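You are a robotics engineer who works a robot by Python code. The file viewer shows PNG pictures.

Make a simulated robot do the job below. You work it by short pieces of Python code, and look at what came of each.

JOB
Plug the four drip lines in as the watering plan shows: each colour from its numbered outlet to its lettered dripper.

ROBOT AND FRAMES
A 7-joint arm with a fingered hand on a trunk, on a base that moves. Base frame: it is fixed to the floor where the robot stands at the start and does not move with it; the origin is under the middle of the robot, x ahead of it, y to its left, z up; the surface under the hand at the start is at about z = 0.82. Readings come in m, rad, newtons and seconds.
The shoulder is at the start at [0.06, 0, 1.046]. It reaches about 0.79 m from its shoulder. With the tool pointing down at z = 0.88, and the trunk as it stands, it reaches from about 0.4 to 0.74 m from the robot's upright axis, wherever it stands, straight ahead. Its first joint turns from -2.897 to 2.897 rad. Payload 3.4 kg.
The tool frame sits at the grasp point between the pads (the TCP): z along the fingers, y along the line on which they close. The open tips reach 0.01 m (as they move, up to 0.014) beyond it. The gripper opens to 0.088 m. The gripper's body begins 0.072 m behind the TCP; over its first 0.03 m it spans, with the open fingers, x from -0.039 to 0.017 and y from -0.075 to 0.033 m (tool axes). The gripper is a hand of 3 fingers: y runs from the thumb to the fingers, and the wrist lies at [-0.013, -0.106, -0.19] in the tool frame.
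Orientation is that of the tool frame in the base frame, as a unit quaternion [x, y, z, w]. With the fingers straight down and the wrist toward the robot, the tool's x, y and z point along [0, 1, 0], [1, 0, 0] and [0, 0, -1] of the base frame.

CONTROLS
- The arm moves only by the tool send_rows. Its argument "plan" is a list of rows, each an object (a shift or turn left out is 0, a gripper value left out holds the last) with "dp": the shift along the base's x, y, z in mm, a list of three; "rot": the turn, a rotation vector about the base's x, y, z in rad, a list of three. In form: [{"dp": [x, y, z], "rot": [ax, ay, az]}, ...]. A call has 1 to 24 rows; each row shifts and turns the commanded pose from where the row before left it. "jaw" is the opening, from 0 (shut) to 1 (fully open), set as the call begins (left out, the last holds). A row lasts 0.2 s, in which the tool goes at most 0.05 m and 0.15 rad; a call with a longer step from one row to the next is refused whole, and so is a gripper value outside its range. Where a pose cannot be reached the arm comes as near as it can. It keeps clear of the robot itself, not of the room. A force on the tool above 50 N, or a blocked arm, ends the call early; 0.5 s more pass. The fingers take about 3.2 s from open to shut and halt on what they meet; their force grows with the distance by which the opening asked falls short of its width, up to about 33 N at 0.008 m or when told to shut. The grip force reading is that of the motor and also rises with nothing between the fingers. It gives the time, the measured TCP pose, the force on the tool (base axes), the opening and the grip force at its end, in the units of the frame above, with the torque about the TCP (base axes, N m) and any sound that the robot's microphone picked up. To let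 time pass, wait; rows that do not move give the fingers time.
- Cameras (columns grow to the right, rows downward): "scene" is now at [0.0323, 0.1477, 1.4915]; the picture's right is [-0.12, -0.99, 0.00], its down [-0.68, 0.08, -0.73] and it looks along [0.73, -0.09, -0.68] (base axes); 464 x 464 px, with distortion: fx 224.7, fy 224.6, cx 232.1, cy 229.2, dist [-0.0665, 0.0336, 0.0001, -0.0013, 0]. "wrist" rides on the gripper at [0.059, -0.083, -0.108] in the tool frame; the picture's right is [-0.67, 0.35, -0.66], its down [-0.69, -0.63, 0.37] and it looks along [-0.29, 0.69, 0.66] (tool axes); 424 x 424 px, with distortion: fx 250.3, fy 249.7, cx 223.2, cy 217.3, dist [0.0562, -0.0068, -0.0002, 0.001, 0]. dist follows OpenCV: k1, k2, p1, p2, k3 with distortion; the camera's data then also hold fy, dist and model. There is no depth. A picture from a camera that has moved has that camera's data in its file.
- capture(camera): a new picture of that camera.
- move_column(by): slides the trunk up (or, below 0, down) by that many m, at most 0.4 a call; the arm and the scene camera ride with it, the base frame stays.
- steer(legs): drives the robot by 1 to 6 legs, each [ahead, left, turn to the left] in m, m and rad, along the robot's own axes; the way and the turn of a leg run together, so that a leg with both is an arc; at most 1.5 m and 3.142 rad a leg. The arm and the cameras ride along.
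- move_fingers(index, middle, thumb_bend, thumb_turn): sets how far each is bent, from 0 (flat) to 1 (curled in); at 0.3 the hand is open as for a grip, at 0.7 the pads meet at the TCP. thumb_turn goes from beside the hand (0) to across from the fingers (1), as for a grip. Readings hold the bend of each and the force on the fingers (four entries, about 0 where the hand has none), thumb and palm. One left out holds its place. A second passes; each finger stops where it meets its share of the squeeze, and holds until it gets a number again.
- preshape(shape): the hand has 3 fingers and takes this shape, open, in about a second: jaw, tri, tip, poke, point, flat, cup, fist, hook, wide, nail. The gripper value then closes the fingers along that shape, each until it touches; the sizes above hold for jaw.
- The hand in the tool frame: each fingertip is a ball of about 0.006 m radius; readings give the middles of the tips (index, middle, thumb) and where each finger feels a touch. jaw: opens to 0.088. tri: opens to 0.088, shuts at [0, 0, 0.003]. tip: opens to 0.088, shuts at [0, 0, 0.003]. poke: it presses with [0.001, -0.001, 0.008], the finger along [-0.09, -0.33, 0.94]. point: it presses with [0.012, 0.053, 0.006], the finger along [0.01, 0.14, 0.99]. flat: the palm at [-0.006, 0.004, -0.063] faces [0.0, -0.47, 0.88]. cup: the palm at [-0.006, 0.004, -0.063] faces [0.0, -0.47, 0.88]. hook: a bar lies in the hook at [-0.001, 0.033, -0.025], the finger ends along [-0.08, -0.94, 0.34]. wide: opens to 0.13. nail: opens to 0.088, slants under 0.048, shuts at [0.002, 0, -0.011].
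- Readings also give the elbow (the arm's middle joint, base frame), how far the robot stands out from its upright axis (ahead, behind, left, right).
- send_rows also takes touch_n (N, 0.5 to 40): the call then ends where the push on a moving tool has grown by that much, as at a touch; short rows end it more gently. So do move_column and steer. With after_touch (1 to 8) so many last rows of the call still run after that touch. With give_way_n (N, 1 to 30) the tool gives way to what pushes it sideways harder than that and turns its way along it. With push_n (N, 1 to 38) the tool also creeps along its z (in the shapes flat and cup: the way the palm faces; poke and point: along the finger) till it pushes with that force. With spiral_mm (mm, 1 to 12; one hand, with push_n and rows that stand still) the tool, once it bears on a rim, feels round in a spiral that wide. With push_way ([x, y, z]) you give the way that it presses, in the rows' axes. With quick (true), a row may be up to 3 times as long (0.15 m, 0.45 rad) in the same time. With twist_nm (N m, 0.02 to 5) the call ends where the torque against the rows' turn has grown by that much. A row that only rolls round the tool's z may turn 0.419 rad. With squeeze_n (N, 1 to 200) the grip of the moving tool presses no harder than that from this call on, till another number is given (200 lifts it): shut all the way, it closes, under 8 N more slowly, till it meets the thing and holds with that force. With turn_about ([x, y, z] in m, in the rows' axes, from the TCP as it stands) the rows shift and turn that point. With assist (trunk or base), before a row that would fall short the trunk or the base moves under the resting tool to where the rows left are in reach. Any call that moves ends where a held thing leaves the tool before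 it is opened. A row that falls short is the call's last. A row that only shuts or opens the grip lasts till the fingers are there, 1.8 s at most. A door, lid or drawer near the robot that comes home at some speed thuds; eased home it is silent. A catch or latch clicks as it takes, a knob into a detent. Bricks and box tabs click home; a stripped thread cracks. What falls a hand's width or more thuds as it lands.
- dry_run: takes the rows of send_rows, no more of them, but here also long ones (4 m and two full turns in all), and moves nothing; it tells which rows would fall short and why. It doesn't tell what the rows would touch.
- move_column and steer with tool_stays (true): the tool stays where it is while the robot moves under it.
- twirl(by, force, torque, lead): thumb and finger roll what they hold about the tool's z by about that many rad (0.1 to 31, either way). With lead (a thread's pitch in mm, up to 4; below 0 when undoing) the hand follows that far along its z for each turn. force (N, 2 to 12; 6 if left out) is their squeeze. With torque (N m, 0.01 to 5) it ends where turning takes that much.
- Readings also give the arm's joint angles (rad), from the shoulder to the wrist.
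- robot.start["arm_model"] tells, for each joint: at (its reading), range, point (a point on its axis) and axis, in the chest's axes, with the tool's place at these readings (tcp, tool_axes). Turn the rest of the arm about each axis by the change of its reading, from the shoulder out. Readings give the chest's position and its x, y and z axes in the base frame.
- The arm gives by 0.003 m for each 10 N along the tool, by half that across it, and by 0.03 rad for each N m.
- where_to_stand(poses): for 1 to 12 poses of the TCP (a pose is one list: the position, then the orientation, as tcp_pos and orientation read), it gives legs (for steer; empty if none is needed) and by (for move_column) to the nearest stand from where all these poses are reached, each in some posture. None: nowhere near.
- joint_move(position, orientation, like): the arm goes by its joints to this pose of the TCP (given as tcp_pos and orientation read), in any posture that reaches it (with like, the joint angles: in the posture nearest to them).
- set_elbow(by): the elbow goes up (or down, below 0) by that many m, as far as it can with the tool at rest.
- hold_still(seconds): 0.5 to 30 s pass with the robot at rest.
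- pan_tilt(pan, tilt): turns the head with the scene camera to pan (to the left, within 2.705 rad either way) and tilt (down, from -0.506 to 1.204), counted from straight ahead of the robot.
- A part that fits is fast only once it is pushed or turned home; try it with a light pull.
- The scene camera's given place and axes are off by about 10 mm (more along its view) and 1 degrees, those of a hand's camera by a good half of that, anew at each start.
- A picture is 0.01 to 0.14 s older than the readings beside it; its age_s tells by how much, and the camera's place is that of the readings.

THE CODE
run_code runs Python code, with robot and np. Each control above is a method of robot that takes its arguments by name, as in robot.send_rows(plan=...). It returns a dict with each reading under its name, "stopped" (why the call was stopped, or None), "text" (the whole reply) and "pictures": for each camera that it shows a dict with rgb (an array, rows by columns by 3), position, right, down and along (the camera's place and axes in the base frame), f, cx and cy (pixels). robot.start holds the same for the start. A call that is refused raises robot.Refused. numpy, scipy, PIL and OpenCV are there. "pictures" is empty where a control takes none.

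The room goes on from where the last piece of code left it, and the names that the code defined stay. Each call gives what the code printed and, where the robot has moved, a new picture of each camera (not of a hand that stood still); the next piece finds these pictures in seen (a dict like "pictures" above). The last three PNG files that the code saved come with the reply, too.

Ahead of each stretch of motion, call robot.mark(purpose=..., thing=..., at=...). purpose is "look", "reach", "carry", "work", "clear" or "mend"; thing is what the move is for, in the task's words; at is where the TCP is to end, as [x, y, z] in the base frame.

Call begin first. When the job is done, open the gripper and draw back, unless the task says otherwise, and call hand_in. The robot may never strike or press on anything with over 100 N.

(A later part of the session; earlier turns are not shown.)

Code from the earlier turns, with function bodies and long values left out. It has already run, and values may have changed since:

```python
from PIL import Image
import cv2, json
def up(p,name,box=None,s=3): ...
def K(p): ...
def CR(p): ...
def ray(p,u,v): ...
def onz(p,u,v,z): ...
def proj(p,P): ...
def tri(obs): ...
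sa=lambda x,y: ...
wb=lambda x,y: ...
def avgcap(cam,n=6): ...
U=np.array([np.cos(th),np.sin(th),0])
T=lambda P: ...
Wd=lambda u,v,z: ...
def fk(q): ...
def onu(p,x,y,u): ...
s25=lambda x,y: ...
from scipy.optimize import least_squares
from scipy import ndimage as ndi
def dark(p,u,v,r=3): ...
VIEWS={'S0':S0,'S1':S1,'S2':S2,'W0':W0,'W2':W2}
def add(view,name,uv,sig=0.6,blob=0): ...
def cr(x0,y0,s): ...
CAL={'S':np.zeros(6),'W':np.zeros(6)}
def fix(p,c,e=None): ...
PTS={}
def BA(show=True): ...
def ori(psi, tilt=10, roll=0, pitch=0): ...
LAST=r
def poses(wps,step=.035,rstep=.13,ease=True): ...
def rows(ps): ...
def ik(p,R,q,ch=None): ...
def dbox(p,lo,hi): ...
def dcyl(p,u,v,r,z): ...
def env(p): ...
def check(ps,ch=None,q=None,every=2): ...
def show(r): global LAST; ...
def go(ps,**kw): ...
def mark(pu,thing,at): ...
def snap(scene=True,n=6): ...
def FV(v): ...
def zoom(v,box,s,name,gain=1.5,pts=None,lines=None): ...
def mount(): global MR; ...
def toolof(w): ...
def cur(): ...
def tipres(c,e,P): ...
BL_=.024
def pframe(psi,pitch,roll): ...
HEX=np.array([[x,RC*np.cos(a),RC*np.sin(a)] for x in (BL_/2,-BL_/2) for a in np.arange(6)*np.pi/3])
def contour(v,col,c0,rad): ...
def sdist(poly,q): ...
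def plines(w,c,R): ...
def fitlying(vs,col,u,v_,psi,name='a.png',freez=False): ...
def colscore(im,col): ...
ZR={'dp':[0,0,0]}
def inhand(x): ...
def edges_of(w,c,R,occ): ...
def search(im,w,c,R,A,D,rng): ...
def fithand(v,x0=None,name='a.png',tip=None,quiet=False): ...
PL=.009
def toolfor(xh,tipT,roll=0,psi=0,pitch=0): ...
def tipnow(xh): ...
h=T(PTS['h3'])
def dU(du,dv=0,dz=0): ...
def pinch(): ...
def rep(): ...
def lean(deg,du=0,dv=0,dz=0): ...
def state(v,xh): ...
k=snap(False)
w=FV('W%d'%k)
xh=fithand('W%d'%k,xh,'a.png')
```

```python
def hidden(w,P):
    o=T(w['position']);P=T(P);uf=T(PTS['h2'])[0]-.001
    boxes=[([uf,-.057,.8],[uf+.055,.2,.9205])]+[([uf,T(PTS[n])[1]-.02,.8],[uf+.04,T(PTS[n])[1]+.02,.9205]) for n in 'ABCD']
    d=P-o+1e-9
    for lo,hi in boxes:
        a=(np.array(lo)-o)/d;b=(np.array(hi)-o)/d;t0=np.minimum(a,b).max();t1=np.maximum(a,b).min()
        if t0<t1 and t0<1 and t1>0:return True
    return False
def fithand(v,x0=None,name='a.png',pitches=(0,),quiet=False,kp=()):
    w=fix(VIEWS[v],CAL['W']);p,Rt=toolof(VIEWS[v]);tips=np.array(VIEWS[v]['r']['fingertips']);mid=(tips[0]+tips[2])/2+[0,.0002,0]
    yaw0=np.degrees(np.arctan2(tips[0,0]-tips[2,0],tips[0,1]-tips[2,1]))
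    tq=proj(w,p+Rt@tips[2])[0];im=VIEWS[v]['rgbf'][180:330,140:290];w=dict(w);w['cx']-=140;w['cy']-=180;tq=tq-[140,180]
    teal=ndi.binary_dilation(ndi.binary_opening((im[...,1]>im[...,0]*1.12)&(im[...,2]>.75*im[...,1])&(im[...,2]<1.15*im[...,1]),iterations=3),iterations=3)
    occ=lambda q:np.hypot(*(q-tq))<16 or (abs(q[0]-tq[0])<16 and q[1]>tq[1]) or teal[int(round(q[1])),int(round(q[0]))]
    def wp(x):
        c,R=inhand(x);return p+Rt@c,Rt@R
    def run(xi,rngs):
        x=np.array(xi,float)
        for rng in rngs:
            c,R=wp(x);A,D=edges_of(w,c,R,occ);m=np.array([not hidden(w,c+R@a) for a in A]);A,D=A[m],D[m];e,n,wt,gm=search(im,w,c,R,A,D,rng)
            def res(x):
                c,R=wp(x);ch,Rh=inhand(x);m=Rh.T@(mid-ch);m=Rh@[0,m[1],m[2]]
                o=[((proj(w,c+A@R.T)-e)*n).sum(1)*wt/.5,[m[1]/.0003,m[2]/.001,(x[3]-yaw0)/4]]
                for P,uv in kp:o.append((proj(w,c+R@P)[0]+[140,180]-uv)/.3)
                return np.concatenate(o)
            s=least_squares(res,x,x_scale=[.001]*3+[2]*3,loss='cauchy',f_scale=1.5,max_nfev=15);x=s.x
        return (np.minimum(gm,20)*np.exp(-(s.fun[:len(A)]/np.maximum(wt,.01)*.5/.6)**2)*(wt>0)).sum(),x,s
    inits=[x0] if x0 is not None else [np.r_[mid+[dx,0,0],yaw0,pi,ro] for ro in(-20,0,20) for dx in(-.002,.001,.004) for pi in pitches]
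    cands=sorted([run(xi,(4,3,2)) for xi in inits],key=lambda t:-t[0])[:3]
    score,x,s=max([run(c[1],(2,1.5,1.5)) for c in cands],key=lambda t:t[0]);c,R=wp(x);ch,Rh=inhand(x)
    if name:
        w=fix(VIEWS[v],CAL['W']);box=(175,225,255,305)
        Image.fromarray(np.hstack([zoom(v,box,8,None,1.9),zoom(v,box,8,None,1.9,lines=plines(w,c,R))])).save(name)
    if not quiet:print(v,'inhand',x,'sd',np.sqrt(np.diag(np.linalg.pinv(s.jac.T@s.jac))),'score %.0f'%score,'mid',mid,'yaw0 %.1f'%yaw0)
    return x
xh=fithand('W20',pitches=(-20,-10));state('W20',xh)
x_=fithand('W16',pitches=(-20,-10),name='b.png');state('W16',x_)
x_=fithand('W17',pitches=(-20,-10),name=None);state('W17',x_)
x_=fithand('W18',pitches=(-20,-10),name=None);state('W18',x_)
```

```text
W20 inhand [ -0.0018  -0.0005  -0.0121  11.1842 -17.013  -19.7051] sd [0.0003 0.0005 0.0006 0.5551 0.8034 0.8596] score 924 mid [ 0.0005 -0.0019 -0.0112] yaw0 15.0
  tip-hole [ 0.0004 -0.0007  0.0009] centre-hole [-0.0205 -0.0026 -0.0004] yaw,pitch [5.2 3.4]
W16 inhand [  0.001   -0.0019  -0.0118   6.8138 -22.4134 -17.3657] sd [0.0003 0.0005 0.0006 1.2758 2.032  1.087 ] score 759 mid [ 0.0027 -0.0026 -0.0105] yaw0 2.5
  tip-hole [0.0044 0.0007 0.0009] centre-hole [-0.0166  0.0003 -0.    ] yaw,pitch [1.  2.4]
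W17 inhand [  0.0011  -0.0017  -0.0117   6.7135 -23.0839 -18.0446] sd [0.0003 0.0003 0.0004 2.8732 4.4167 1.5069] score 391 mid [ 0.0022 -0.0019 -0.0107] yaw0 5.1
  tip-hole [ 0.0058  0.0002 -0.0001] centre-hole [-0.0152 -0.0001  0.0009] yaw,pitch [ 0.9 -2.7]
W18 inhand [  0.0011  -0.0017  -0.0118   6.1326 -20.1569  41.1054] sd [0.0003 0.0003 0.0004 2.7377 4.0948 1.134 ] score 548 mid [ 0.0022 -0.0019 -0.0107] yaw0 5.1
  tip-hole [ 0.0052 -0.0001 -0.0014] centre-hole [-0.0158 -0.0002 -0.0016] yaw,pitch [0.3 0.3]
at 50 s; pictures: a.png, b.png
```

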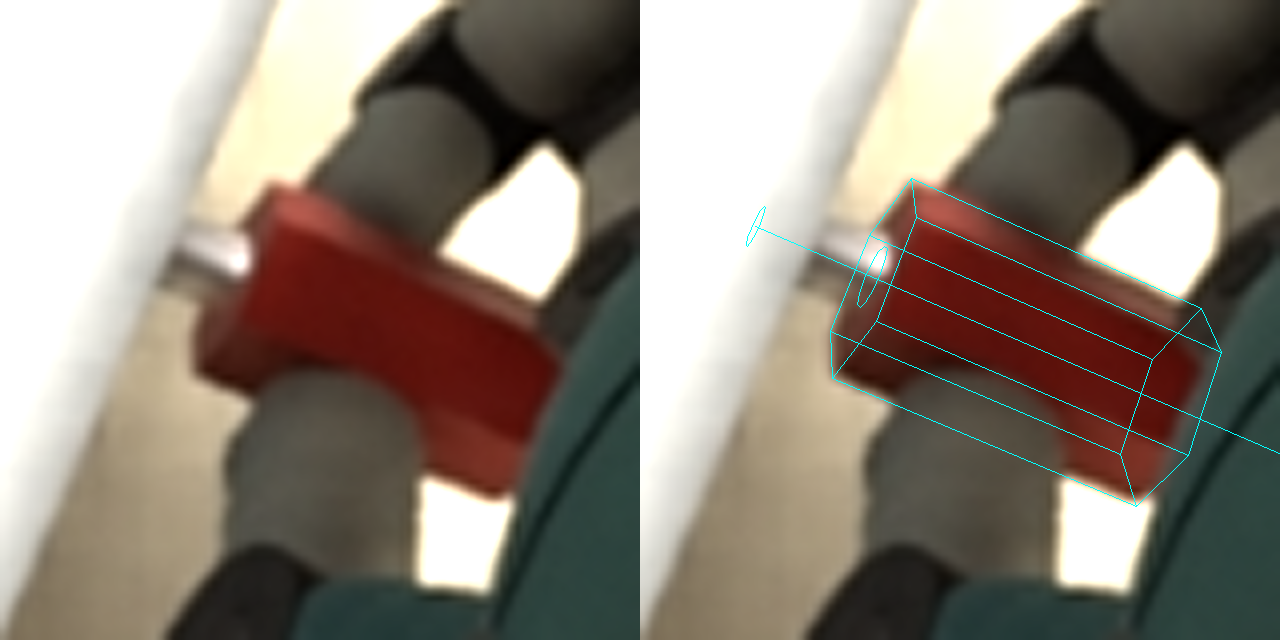

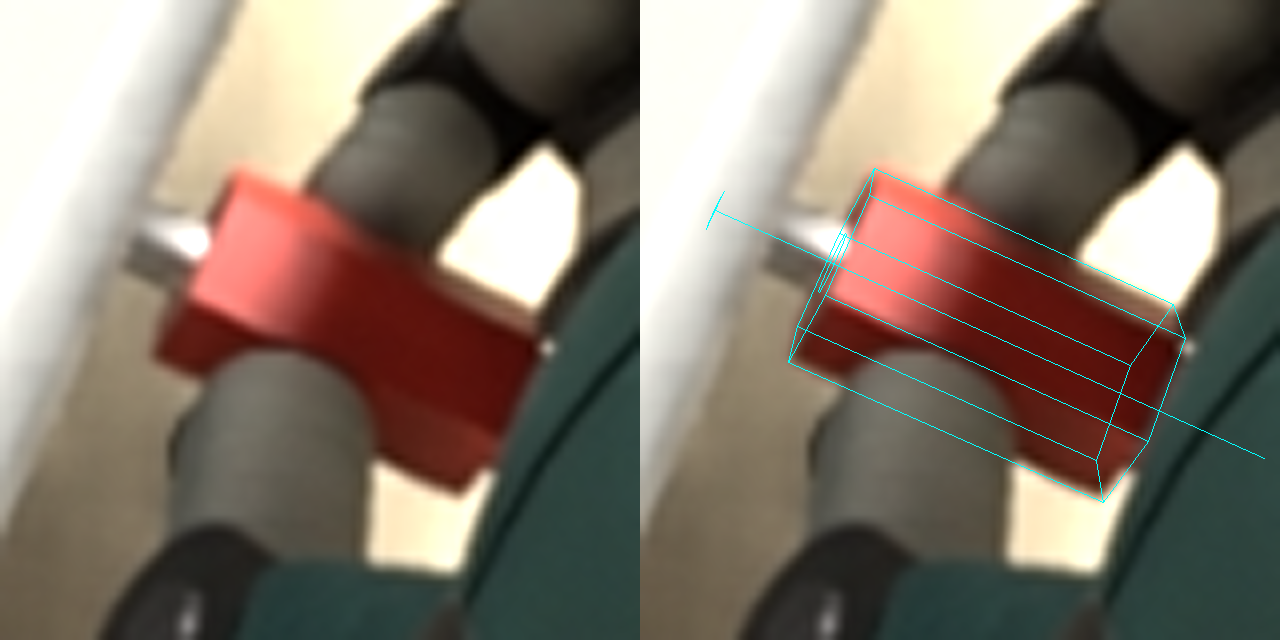

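```python
def manual(v,x,pts):
    w=fix(VIEWS[v],CAL['W']);p,Rt=toolof(VIEWS[v]);c,R=inhand(x);q=proj(w,p+Rt@c+HEX@(Rt@R).T)
    return q
z6=cr(165,215,10)
q=manual('W20',xh,0);print(((q-[165,215])+.5)*10)
zoom('W20',(188,238,258,298),15,'a.png',3)
```

```text
[[340.2766 572.6933]
 [395.0096 502.0085]
 [445.8844 372.1182]
 [438.931  323.3891]
 [386.5541 394.7631]
 [338.7288 514.4932]
 [720.1055 732.6649]
 [785.6452 669.7979]
 [827.4149 540.9442]
 [801.8861 485.3373]
 [740.101  549.5542]
 [700.1064 668.3479]]
at 50 s; pictures: a.png
```

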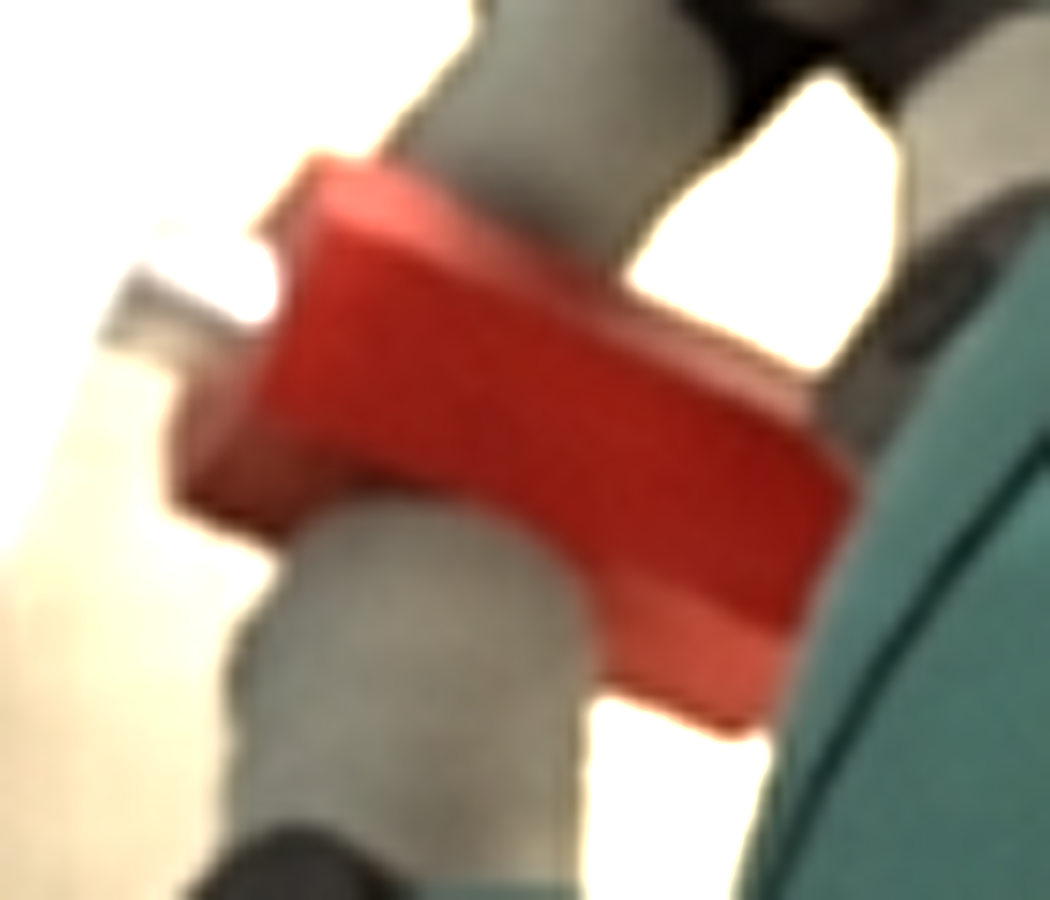

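```python
t=toolfor(xh,h+[-.007,0,0]);mark('mend','red drip line, plug at outlet 3',t[0])
go(poses([t],step=.005));k=snap(False);xh=fithand('W%d'%k,pitches=(-17,));state('W%d'%k,xh)
w=FV('W%d'%k);zoom('W%d'%k,(120,180,280,340),7,'b.png',1.5,pts=proj(w,[PTS['h3'],PTS['h2'],PTS['h4']]))
```

```text
t 51.3 stop None | T [0.8487 0.0416 0.8579] x [ 0.9412 -0.1796  0.2862] z [ 0.2865 -0.0247 -0.9578] F [ 0.2 -0.1  1. ] w 0.0039 g 24.2 [23.1, 0.0, 0.0, 0.0, 23.1, 0.0]
  q [-0.133, 0.834, -0.098, 1.372, -0.737, 0.988, 2.361] chest [0.2573 0.1207 1.0448] elbow [0.5305 0.1462 1.1942] tips [[0.0031, 0.0074, -0.0102], [-0.0069, -0.0023, -0.0497], [-0.002, -0.0116, -0.0121]]
  > touch: [[0.0024, 0.004, -0.0113], -, [-0.0015, -0.0082, -0.0111]]
  > joints allow a turn about the tool's z of: [1.047, -0.873]
view 21
W21 inhand [ -0.0018  -0.0009  -0.0128  12.7584 -15.2694 -19.6784] sd [0.0003 0.0006 0.0008 0.5135 0.7536 0.8096] score 1022 mid [ 0.0005 -0.0019 -0.0112] yaw0 15.0
  tip-hole [-0.0069  0.0018  0.0015] centre-hole [-0.0278  0.0011  0.001 ] yaw,pitch [1.7 1.4]
at 51 s; pictures: scene, wrist, a.png, b.png
```

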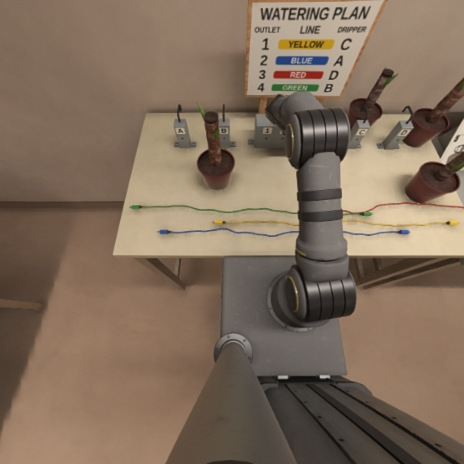

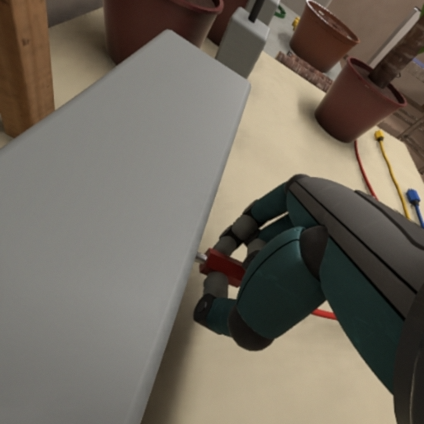

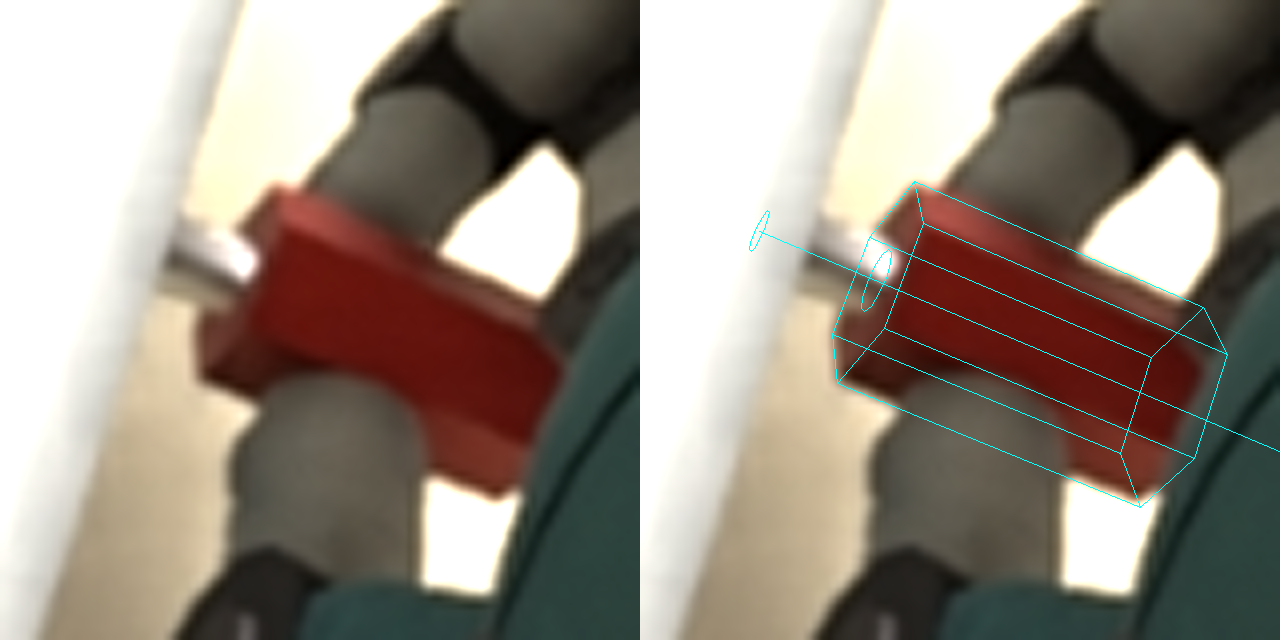

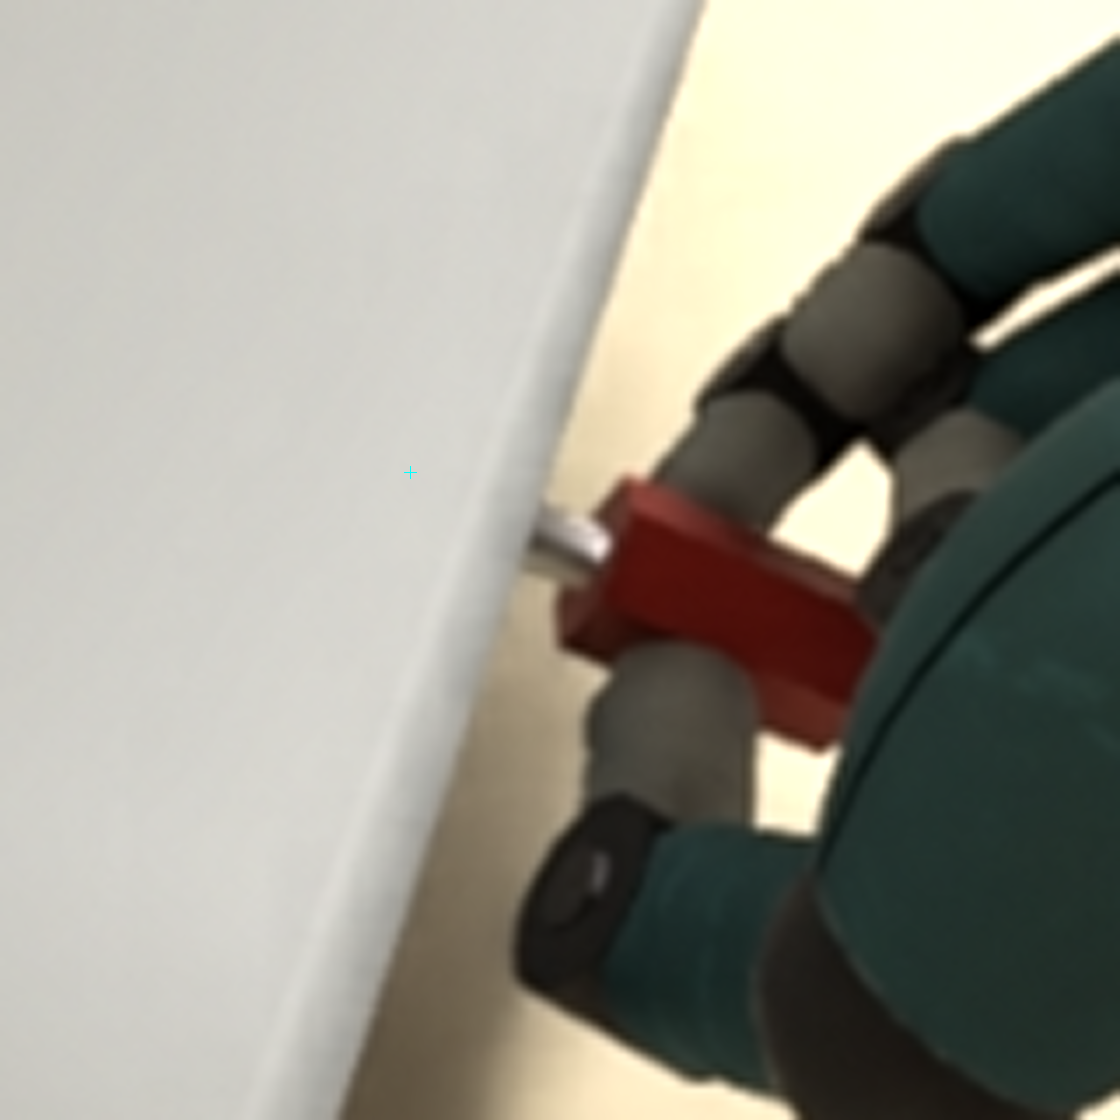

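```python
xh=np.array([-0.0018,-0.0009,-0.0126,12.7,-15.5,-19.7])
mark('work','red drip line, plug into outlet 3',toolfor(xh,h+[PL,0,0])[0])
def tp(xh,d,off=(0,0),**kw):
    t=toolfor(xh,h+[d,off[0],off[1]],**kw);return Wd(*t[0]),t[1]
go([tp(xh,d/1000) for d in (-5,-3,-1.5,0,1,2,3,4,5,6,7,8,9)],touch_n=3);rep();print(tipnow(xh)[0]-h)
k=snap(False);zoom('W%d'%k,(165,215,265,315),10,'b.png',1.7)
w=FV('W21');p,R=toolof(VIEWS['W21']);ch,Rh=inhand(xh)
for uv,y in [((193.5,311),-.034),((193.5,311),-.038)]:
    o,d=ray(w,*uv);o=R.T@(o-p);d=R.T@d;P=o+d*(y-o[1])/d[1];print(P,(P-ch)@Rh[:,0]-.012)
```

```text
t 53.8 stop stopped in row 10: the force on the tool changed by as much as was asked; the commanded pose now lies on the row's line, as far along as the tool got | T [0.8568 0.0406 0.8569] x [ 0.94   -0.211   0.2683] z [ 0.2685 -0.0283 -0.9629] F [-0.  -0.8  0.5] w 0.0039 g 24.0 [23.8, 0.1, 0.0, 0.0, 22.9, 0.0]
  q [-0.117, 0.888, -0.087, 1.271, -0.702, 1.047, 2.325] chest [0.257  0.1206 1.0448] elbow [0.5373 0.1452 1.1818] tips [[0.0031, 0.0074, -0.0102], [-0.0069, -0.0023, -0.0497], [-0.0031, -0.0116, -0.0119]]
  > touch: [[0.0021, 0.0038, -0.0113], -, [-0.0023, -0.0081, -0.0116]]
  > joints allow a turn about the tool's z of: [0.873, -1.047]
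  > stopped in row 10: the force on the tool changed by as much as was asked; the commanded pose now lies on the row's line, as far along as the tool got
  pinch-hole [-0.017   0.0009 -0.0016] torque [ 0.0545 -0.0472  0.    ]
[ 0.0016  0.0002 -0.0006]
view 22
[ 0.0055 -0.034  -0.0175] 0.0005667073587574106
[ 0.0099 -0.038  -0.0257] 0.0033224892521050015
at 54 s; pictures: scene, wrist, b.png
```

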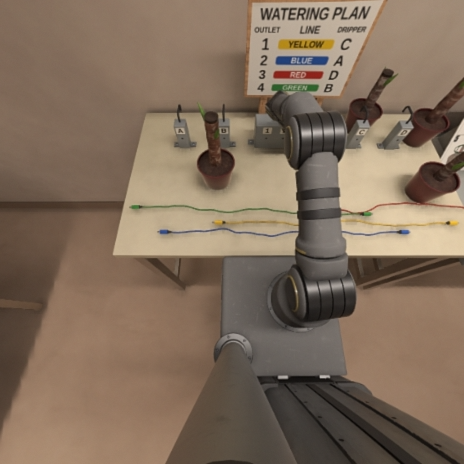

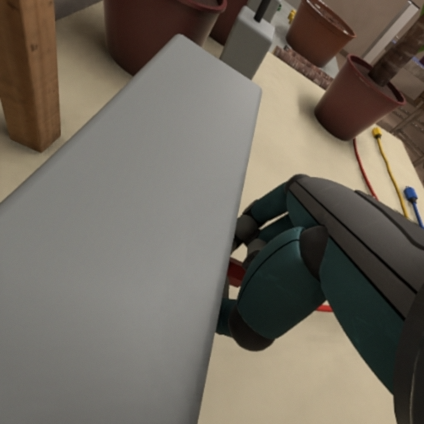

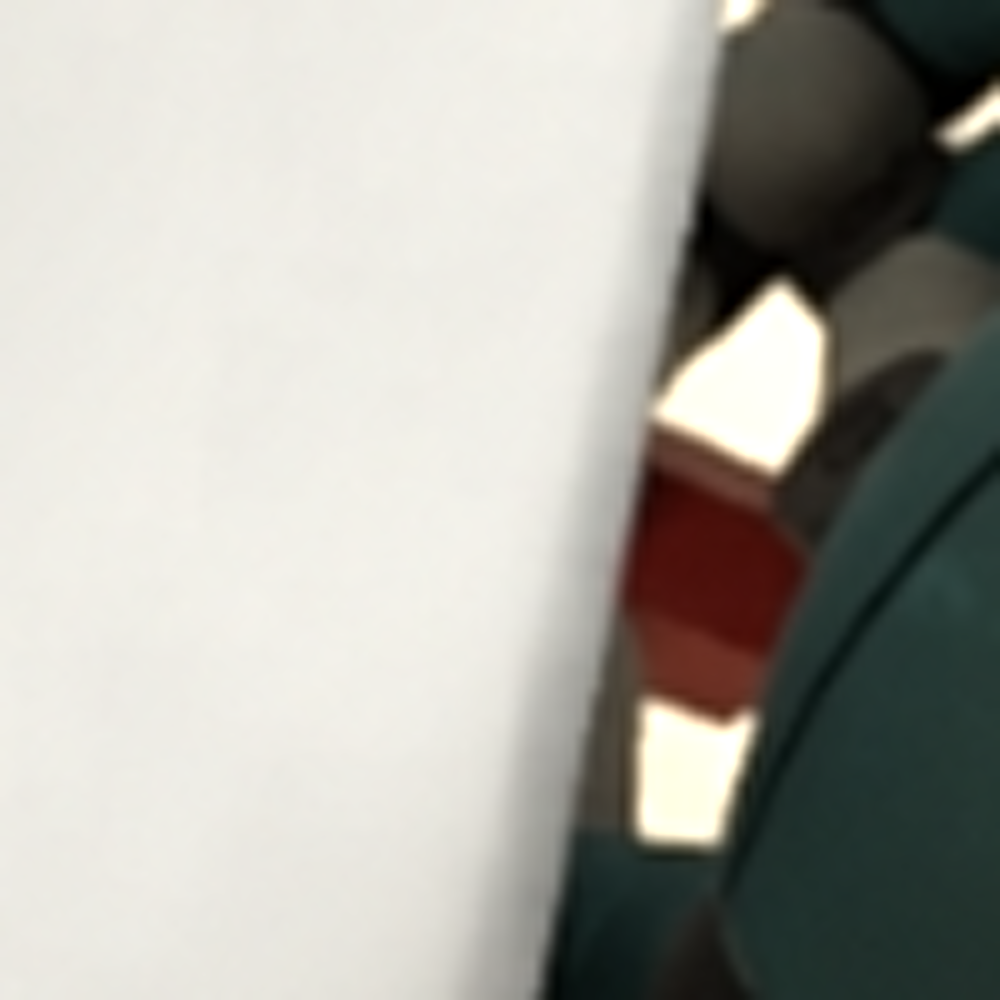

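```python
ims=[]
for v in ['W16','W17','W18','W19','W20','W22']:
    w=fix(VIEWS[v],CAL['W']);p,R=toolof(VIEWS[v]);Rp=pframe(0,0,-18)
    pts=[proj(w,Wd(*(h+[d/1000-.021,0,0]))+Rp@HEX[6])[0] for d in (9,7,5,3,1)]
    ims.append(zoom(v,(215,255,255,295),10,None,2.2,pts=pts));print(v,T(p)-h,T(np.array(VIEWS[v]['r']['tcp_pos']))-h)
Image.fromarray(np.vstack([np.hstack(ims[:3]),np.hstack(ims[3:])])).save('a.png')
```

```text
W16 [-0.0127 -0.0014 -0.0112] [-0.0134 -0.0009 -0.0105]
W17 [-0.0123 -0.0016 -0.0105] [-0.0139 -0.0022 -0.0096]
W18 [-0.0128 -0.0017 -0.0131] [-0.0145  0.0006 -0.0126]
W19 [-0.0081 -0.0028 -0.013 ] [-0.009  -0.0022 -0.0114]
W20 [-0.0146 -0.0032 -0.0111] [-0.0169 -0.0019 -0.0107]
W22 [-0.0145 -0.0014 -0.0123] [-0.0154 -0.0013 -0.0114]
at 54 s; pictures: a.png
```

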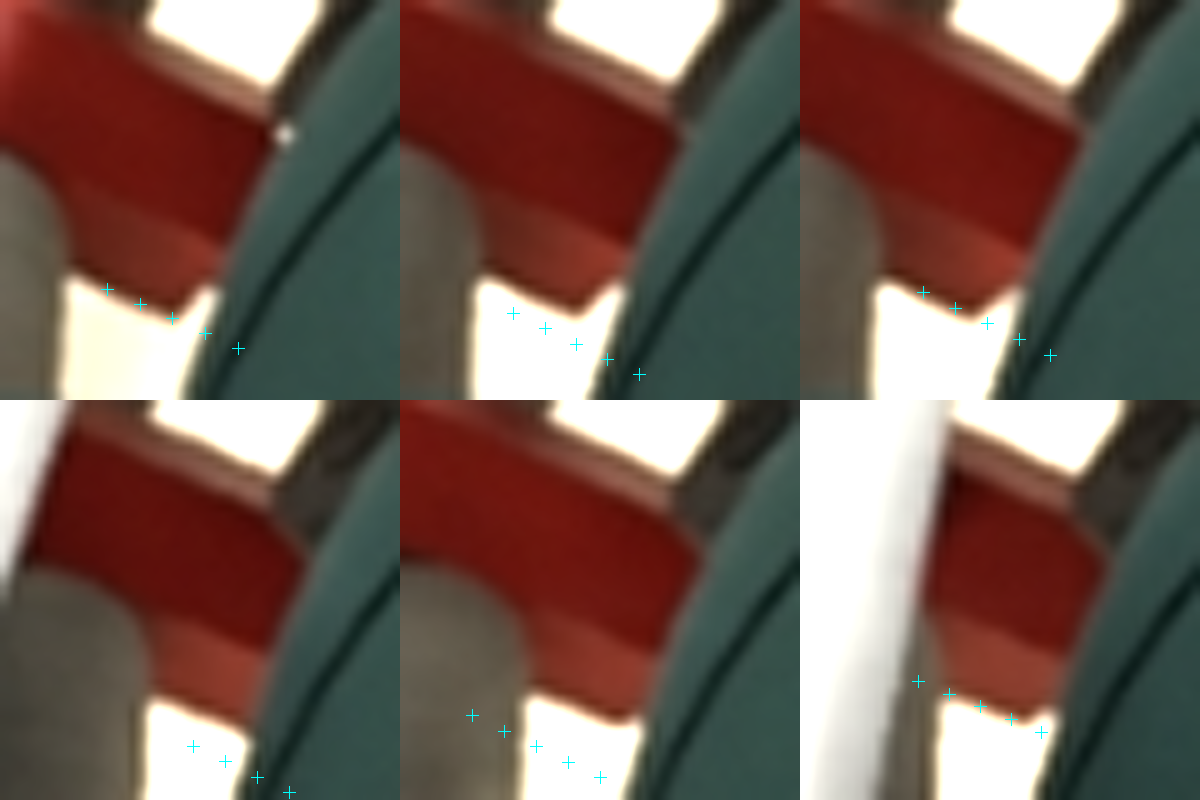

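```python
def meanF(r):
    for l in r['text'].split('\n'):
        if l.startswith('mean force'): return T(np.array(json.loads(l.split(':')[1])))
    return T(np.array(r['contact_force']))
def rep2(r):
    global LAST
    LAST=r;p,R=cur();F=meanF(r);rr=h+[.003,0,0]-T(p);M=T(np.array(r['wrist_torque']))-np.cross(rr,F)
    ex=[l for l in r['text'].split('\n') if l.split(':')[0] not in robot.start and not l.startswith(('mean force','joints allow'))]
    d=tipnow(xh)[0]-h
    print('t',r['time_s'],'tip',(d*1000).round(1),'F',F.round(1),'M',M.round(3),'ff',r['finger forces'],'thumb',r['fingertips'][2],ex);return d,F,M
for n in (5,3,3):
    d,F,M=rep2(robot.send_rows(plan=[dU(1.1)]*n+[ZR]*3))
    if F[0]<-14 or abs(M[1:]).max()>.05:break
k=snap(False);zoom('W%d'%k,(165,215,265,315),10,'b.png',1.7)
```

```text
t 55.5 tip [ 4.3 -0.1 -0.7] F [-8.1 -1.7  0.8] M [ 0.015  0.007 -0.019] ff [23.2, 0.0, 0.0, 0.0, 22.8, 0.1] thumb [-0.0035, -0.0104, -0.0119] ['touch: [[0.002, 0.0035, -0.0111], -, [-0.0031, -0.0079, -0.0118]]']
t 56.8 tip [ 7.2 -1.4 -0.3] F [-13.   -1.4  -1. ] M [-0.009 -0.057 -0.043] ff [22.4, 0.0, 0.0, 0.0, 22.6, 0.1] thumb [-0.0049, -0.0106, -0.0119] ['touch: [[0.002, 0.0034, -0.0111], -, [-0.0038, -0.0084, -0.0115]]']
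view 23
at 57 s; pictures: scene, wrist, b.png
```

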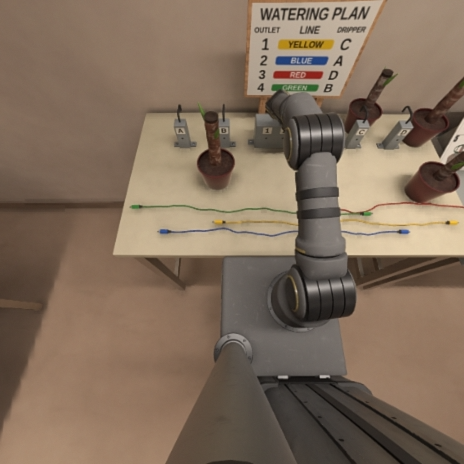

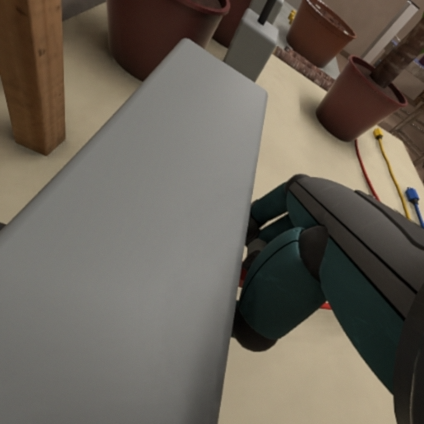

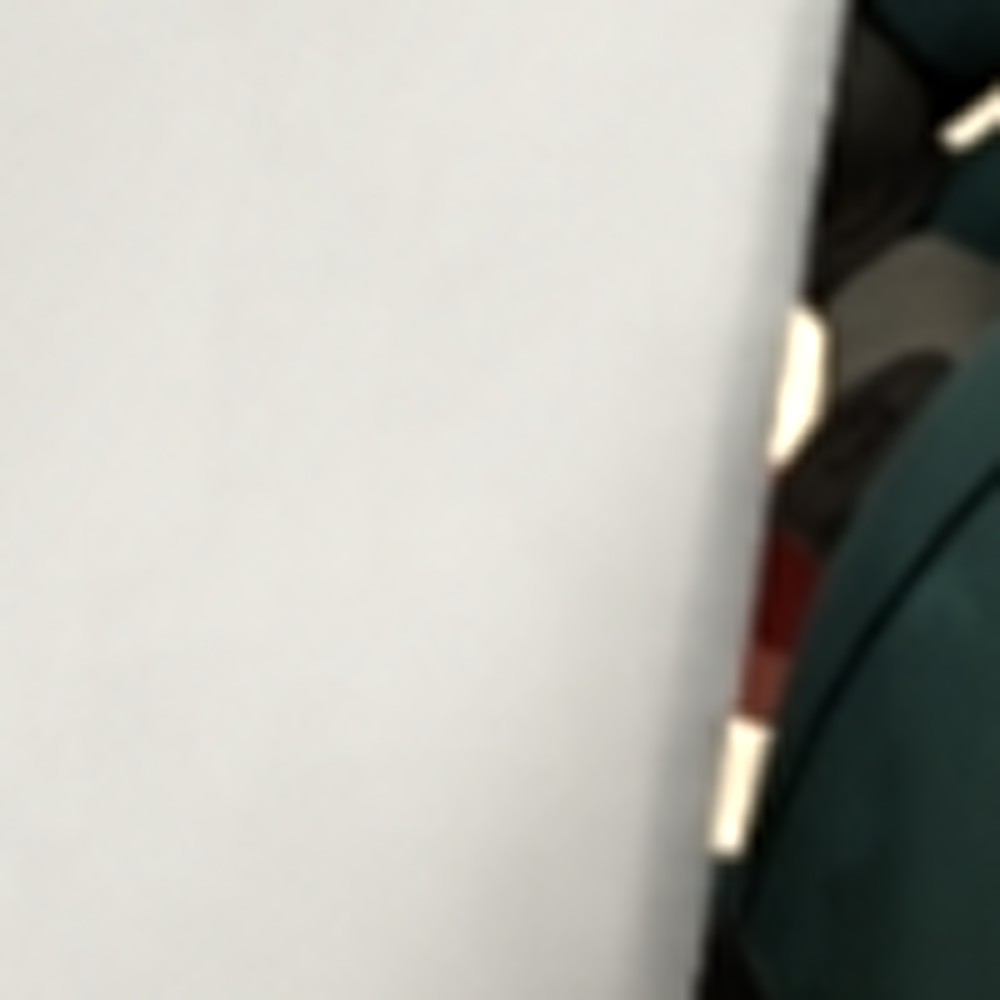

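```python
d,F,M=rep2(robot.send_rows(plan=[dU(.5,.9,-.8)]*2+[ZR]*3))
```

```text
t 58.1 tip [ 6.7 -0.7 -0.4] F [-14.2  -3.    1.2] M [-0.059  0.029 -0.044] ff [24.6, 0.0, 0.0, 0.0, 24.5, 0.0] thumb [-0.0045, -0.0094, -0.0136] ['touch: [[0.0028, 0.0048, -0.0101], -, [-0.0027, -0.0063, -0.0132]]']
at 58 s; pictures: scene, wrist
```

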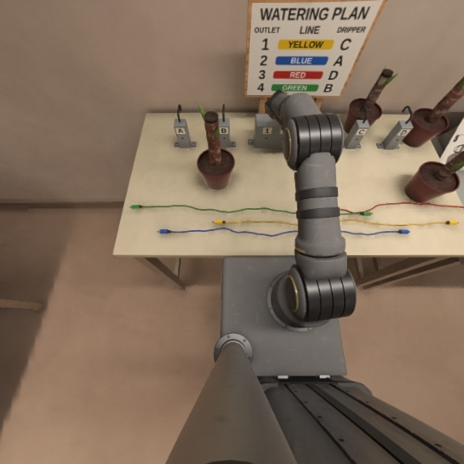

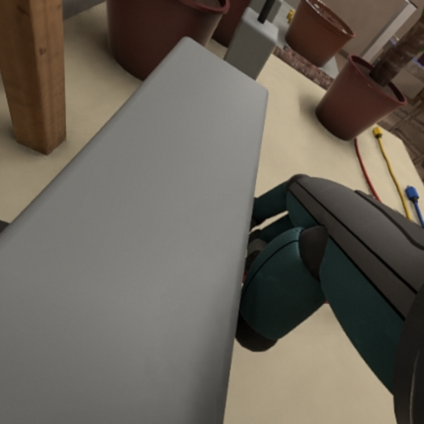

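```python
mark('mend','red drip line, plug in outlet 3',tuple(h+[-.016,0,-.01]))
d,F,M=rep2(robot.send_rows(plan=[dU(-2.2,-.7,.4)]*2+[ZR]*2,jaw=0,squeeze_n=10))
def atpinch(PT_,R,m=(.0015,0,-.0112)): return tuple(np.array(PT_)-T(R@np.array(m))),R
t=atpinch(h+[-.020,0,0],ori(0,27))
p,R=cur()
ps=poses([(tuple(T(p)+[-.002,0,0]),R),t],step=.002,rstep=.07)
show(robot.send_rows(plan=[ZR]*3+rows(ps),jaw=.27));rep()
k=snap(False);w=FV('W%d'%k);zoom('W%d'%k,(155,205,265,315),10,'b.png',1.7,pts=proj(w,PTS['h3']))
```

```text
t 59.2 tip [ 5.4  0.9 -0.7] F [-9.   0.2  0.1] M [ 0.009  0.002 -0.009] ff [11.3, 0.0, 0.1, 0.0, 13.0, 0.0] thumb [-0.0015, -0.0108, -0.0125] ['touch: [[0.0036, 0.0049, -0.0099], -, [-0.0013, -0.0071, -0.012]]']
t 64.1 stop None | T [0.8555 0.0419 0.8572] x [0.8921 0.0006 0.4519] z [ 0.4519 -0.0031 -0.8921] F [-0.3 -0.1  0.7] w 0.024 g 0.1 [0.0, 1.0, 0.1, 0.0, 0.0, 0.2]
  q [-0.246, 0.747, -0.241, 1.621, -0.97, 0.654, 2.585] chest [0.2559 0.1224 1.0455] elbow [0.5125 0.1603 1.2144] tips [[0.0024, 0.0182, -0.0106], [-0.0074, -0.0032, -0.0394], [0.0017, -0.0178, -0.0117]]
  > touch: [-, [-0.0071, 0.0005, -0.0192], -]
  > joints allow a turn about the tool's z of: [1.745, -0.524]
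  pinch-hole [-0.0183 -0.0015 -0.0001] torque [0.0211 0.0074 0.    ]
view 24
at 64 s; pictures: scene, wrist, b.png
```

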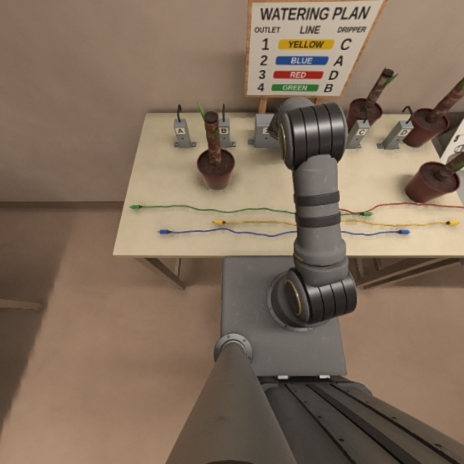

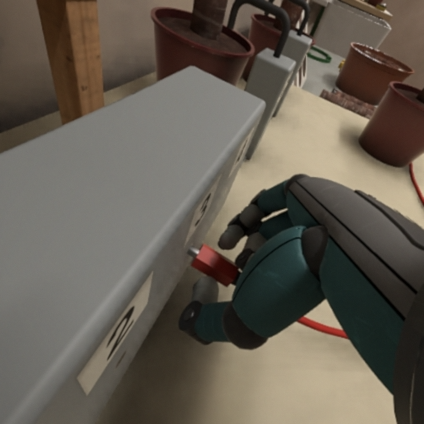

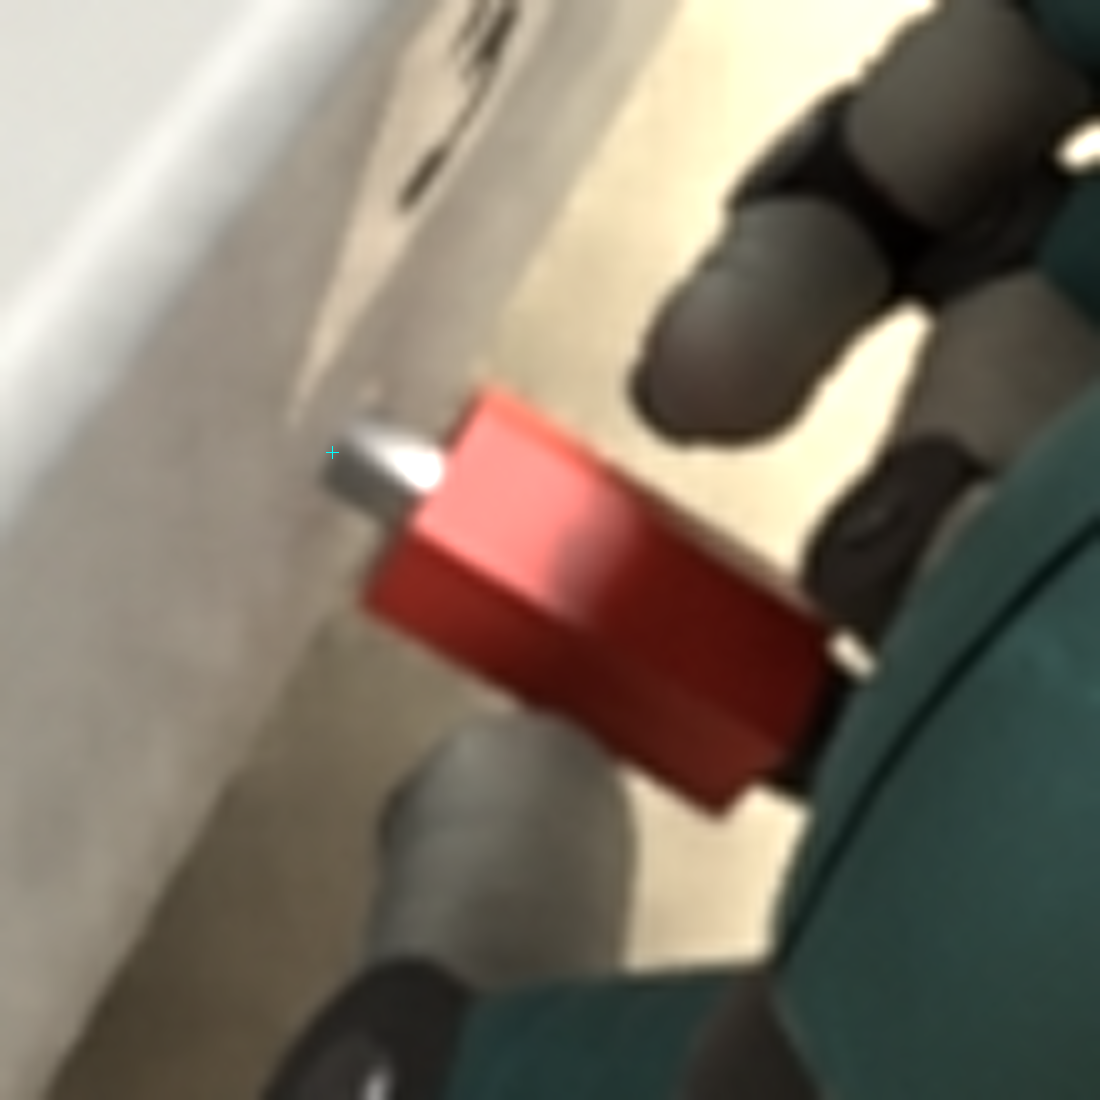

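```python
def fitsock(v,hn,name='a.png',gaps=(0,.003,.006),quiet=False):
    w=fix(VIEWS[v],CAL['W']);H=T(PTS[hn]);p,Rt=toolof(VIEWS[v]);tips=np.array(VIEWS[v]['r']['fingertips'])
    q0_=np.clip(proj(w,Wd(*(H+[-.015,0,0])))[0].astype(int),70,424-70)-70
    tq=proj(w,p+Rt@tips[2])[0]-q0_;im=VIEWS[v]['rgbf'][q0_[1]:q0_[1]+140,q0_[0]:q0_[0]+140];w0=w;w=dict(w);w['cx']-=q0_[0];w['cy']-=q0_[1]
    teal=ndi.binary_dilation(ndi.binary_opening((im[...,1]>im[...,0]*1.12)&(im[...,2]>.75*im[...,1])&(im[...,2]<1.15*im[...,1]),iterations=3),iterations=3)
    occ=lambda q:np.hypot(*(q-tq))<16 or (abs(q[0]-tq[0])<16 and q[1]>tq[1]) or teal[int(np.clip(q[1],0,139)),int(np.clip(q[0],0,139))]
    def wp(x):
        R=pframe(*x[3:]);return Wd(*(H+[-x[0],x[1],x[2]]))-R[:,0]*BL_/2,R
    def run(xi,rngs):
        x=np.array(xi,float)
        for rng in rngs:
            c,R=wp(x);A,D=edges_of(w,c,R,occ);m=np.array([not hidden(w,c+R@a-U*.001) for a in A]);A,D=A[m],D[m];e,n,wt,gm=search(im,w,c,R,A,D,rng)
            def res(x):
                c,R=wp(x);return np.r_[((proj(w,c+A@R.T)-e)*n).sum(1)*wt/.5,x[1]/.0005,x[2]/.0005,x[3]/3,x[4]/3]
            s=least_squares(res,x,x_scale=[.001]*3+[2]*3,loss='cauchy',f_scale=1.5,max_nfev=15);x=s.x
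        return (np.minimum(gm,20)*np.exp(-(s.fun[:len(A)]/np.maximum(wt,.01)*.5/.6)**2)*(wt>0)).sum(),x,s
    cands=sorted([run([g,0,0,0,0,ro],(4,3,2)) for g in gaps for ro in(-20,0,20)],key=lambda t:-t[0])[:2]
    score,x,s=max([run(c[1],(2,1.5)) for c in cands],key=lambda t:t[0]);c,R=wp(x)
    if name:
        box=(q0_[0]+30,q0_[1]+30,q0_[0]+110,q0_[1]+110);Image.fromarray(np.hstack([zoom(v,box,8,None,1.7),zoom(v,box,8,None,1.7,lines=plines(w0,c,R),pts=proj(w0,PTS[hn]))])).save(name)
    print(v,hn,'gap,dv,dz mm',(x[:3]*1000).round(1),'yaw pitch roll',x[3:].round(1),'score %.0f'%score);return x
xs=fitsock('W24','h3');fitsock('W16','h3',None)
```

```text
W24 h3 gap,dv,dz mm [ 5.7 -0.3 -0.2] yaw pitch roll [ 1.4  9.  42.7] score 1071
W16 h3 gap,dv,dz mm [ 4.6  0.1 -0.1] yaw pitch roll [  1.3   2.9 -18.3] score 868
at 64 s; pictures: a.png
```

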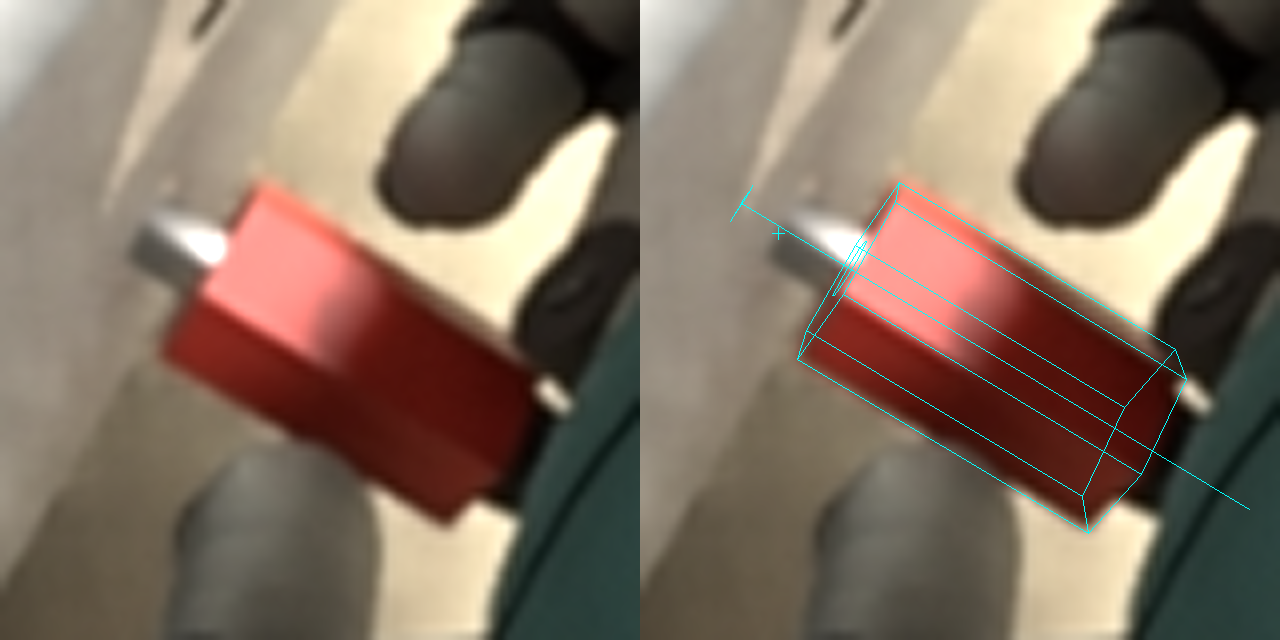

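```python
M0=(.002,-.0015,-.0112)
t=atpinch(h+[-.0355,0,-.0025],ori(0,18),M0);mark('reach','red drip line, back of the plug in outlet 3',t[0])
go(poses([atpinch(h+[-.020,0,.004],ori(0,22),M0),atpinch(h+[-.031,0,.003],ori(0,19),M0),t],step=.007,rstep=.07));rep()
k=snap(False);xs=fitsock('W%d'%k,'h3')
```

```text
t 65.8 stop None | T [0.8386 0.0412 0.8564] x [0.9512 0.0025 0.3085] z [ 0.3085 -0.0033 -0.9512] F [ 0.5  0.1 -0.2] w 0.024 g 0.0 [0.0, 0.0, 0.1, 0.0, 0.0, 0.1]
  q [-0.18, 0.738, -0.161, 1.578, -0.857, 0.784, 2.363] chest [0.2561 0.1225 1.0455] elbow [0.5133 0.1518 1.219 ] tips [[0.0024, 0.0182, -0.0106], [-0.0068, -0.0036, -0.0392], [0.0017, -0.0178, -0.0117]]
  > joints allow a turn about the tool's z of: [1.571, -0.698]
  pinch-hole [-0.0338 -0.0032 -0.0021] torque [ 0.0074 -0.0211  0.03  ]
view 25
W25 h3 gap,dv,dz mm [ 5.5 -1.  -0.1] yaw pitch roll [  3.3   9.5 -18. ] score 1443
at 66 s; pictures: scene, wrist, a.png
```

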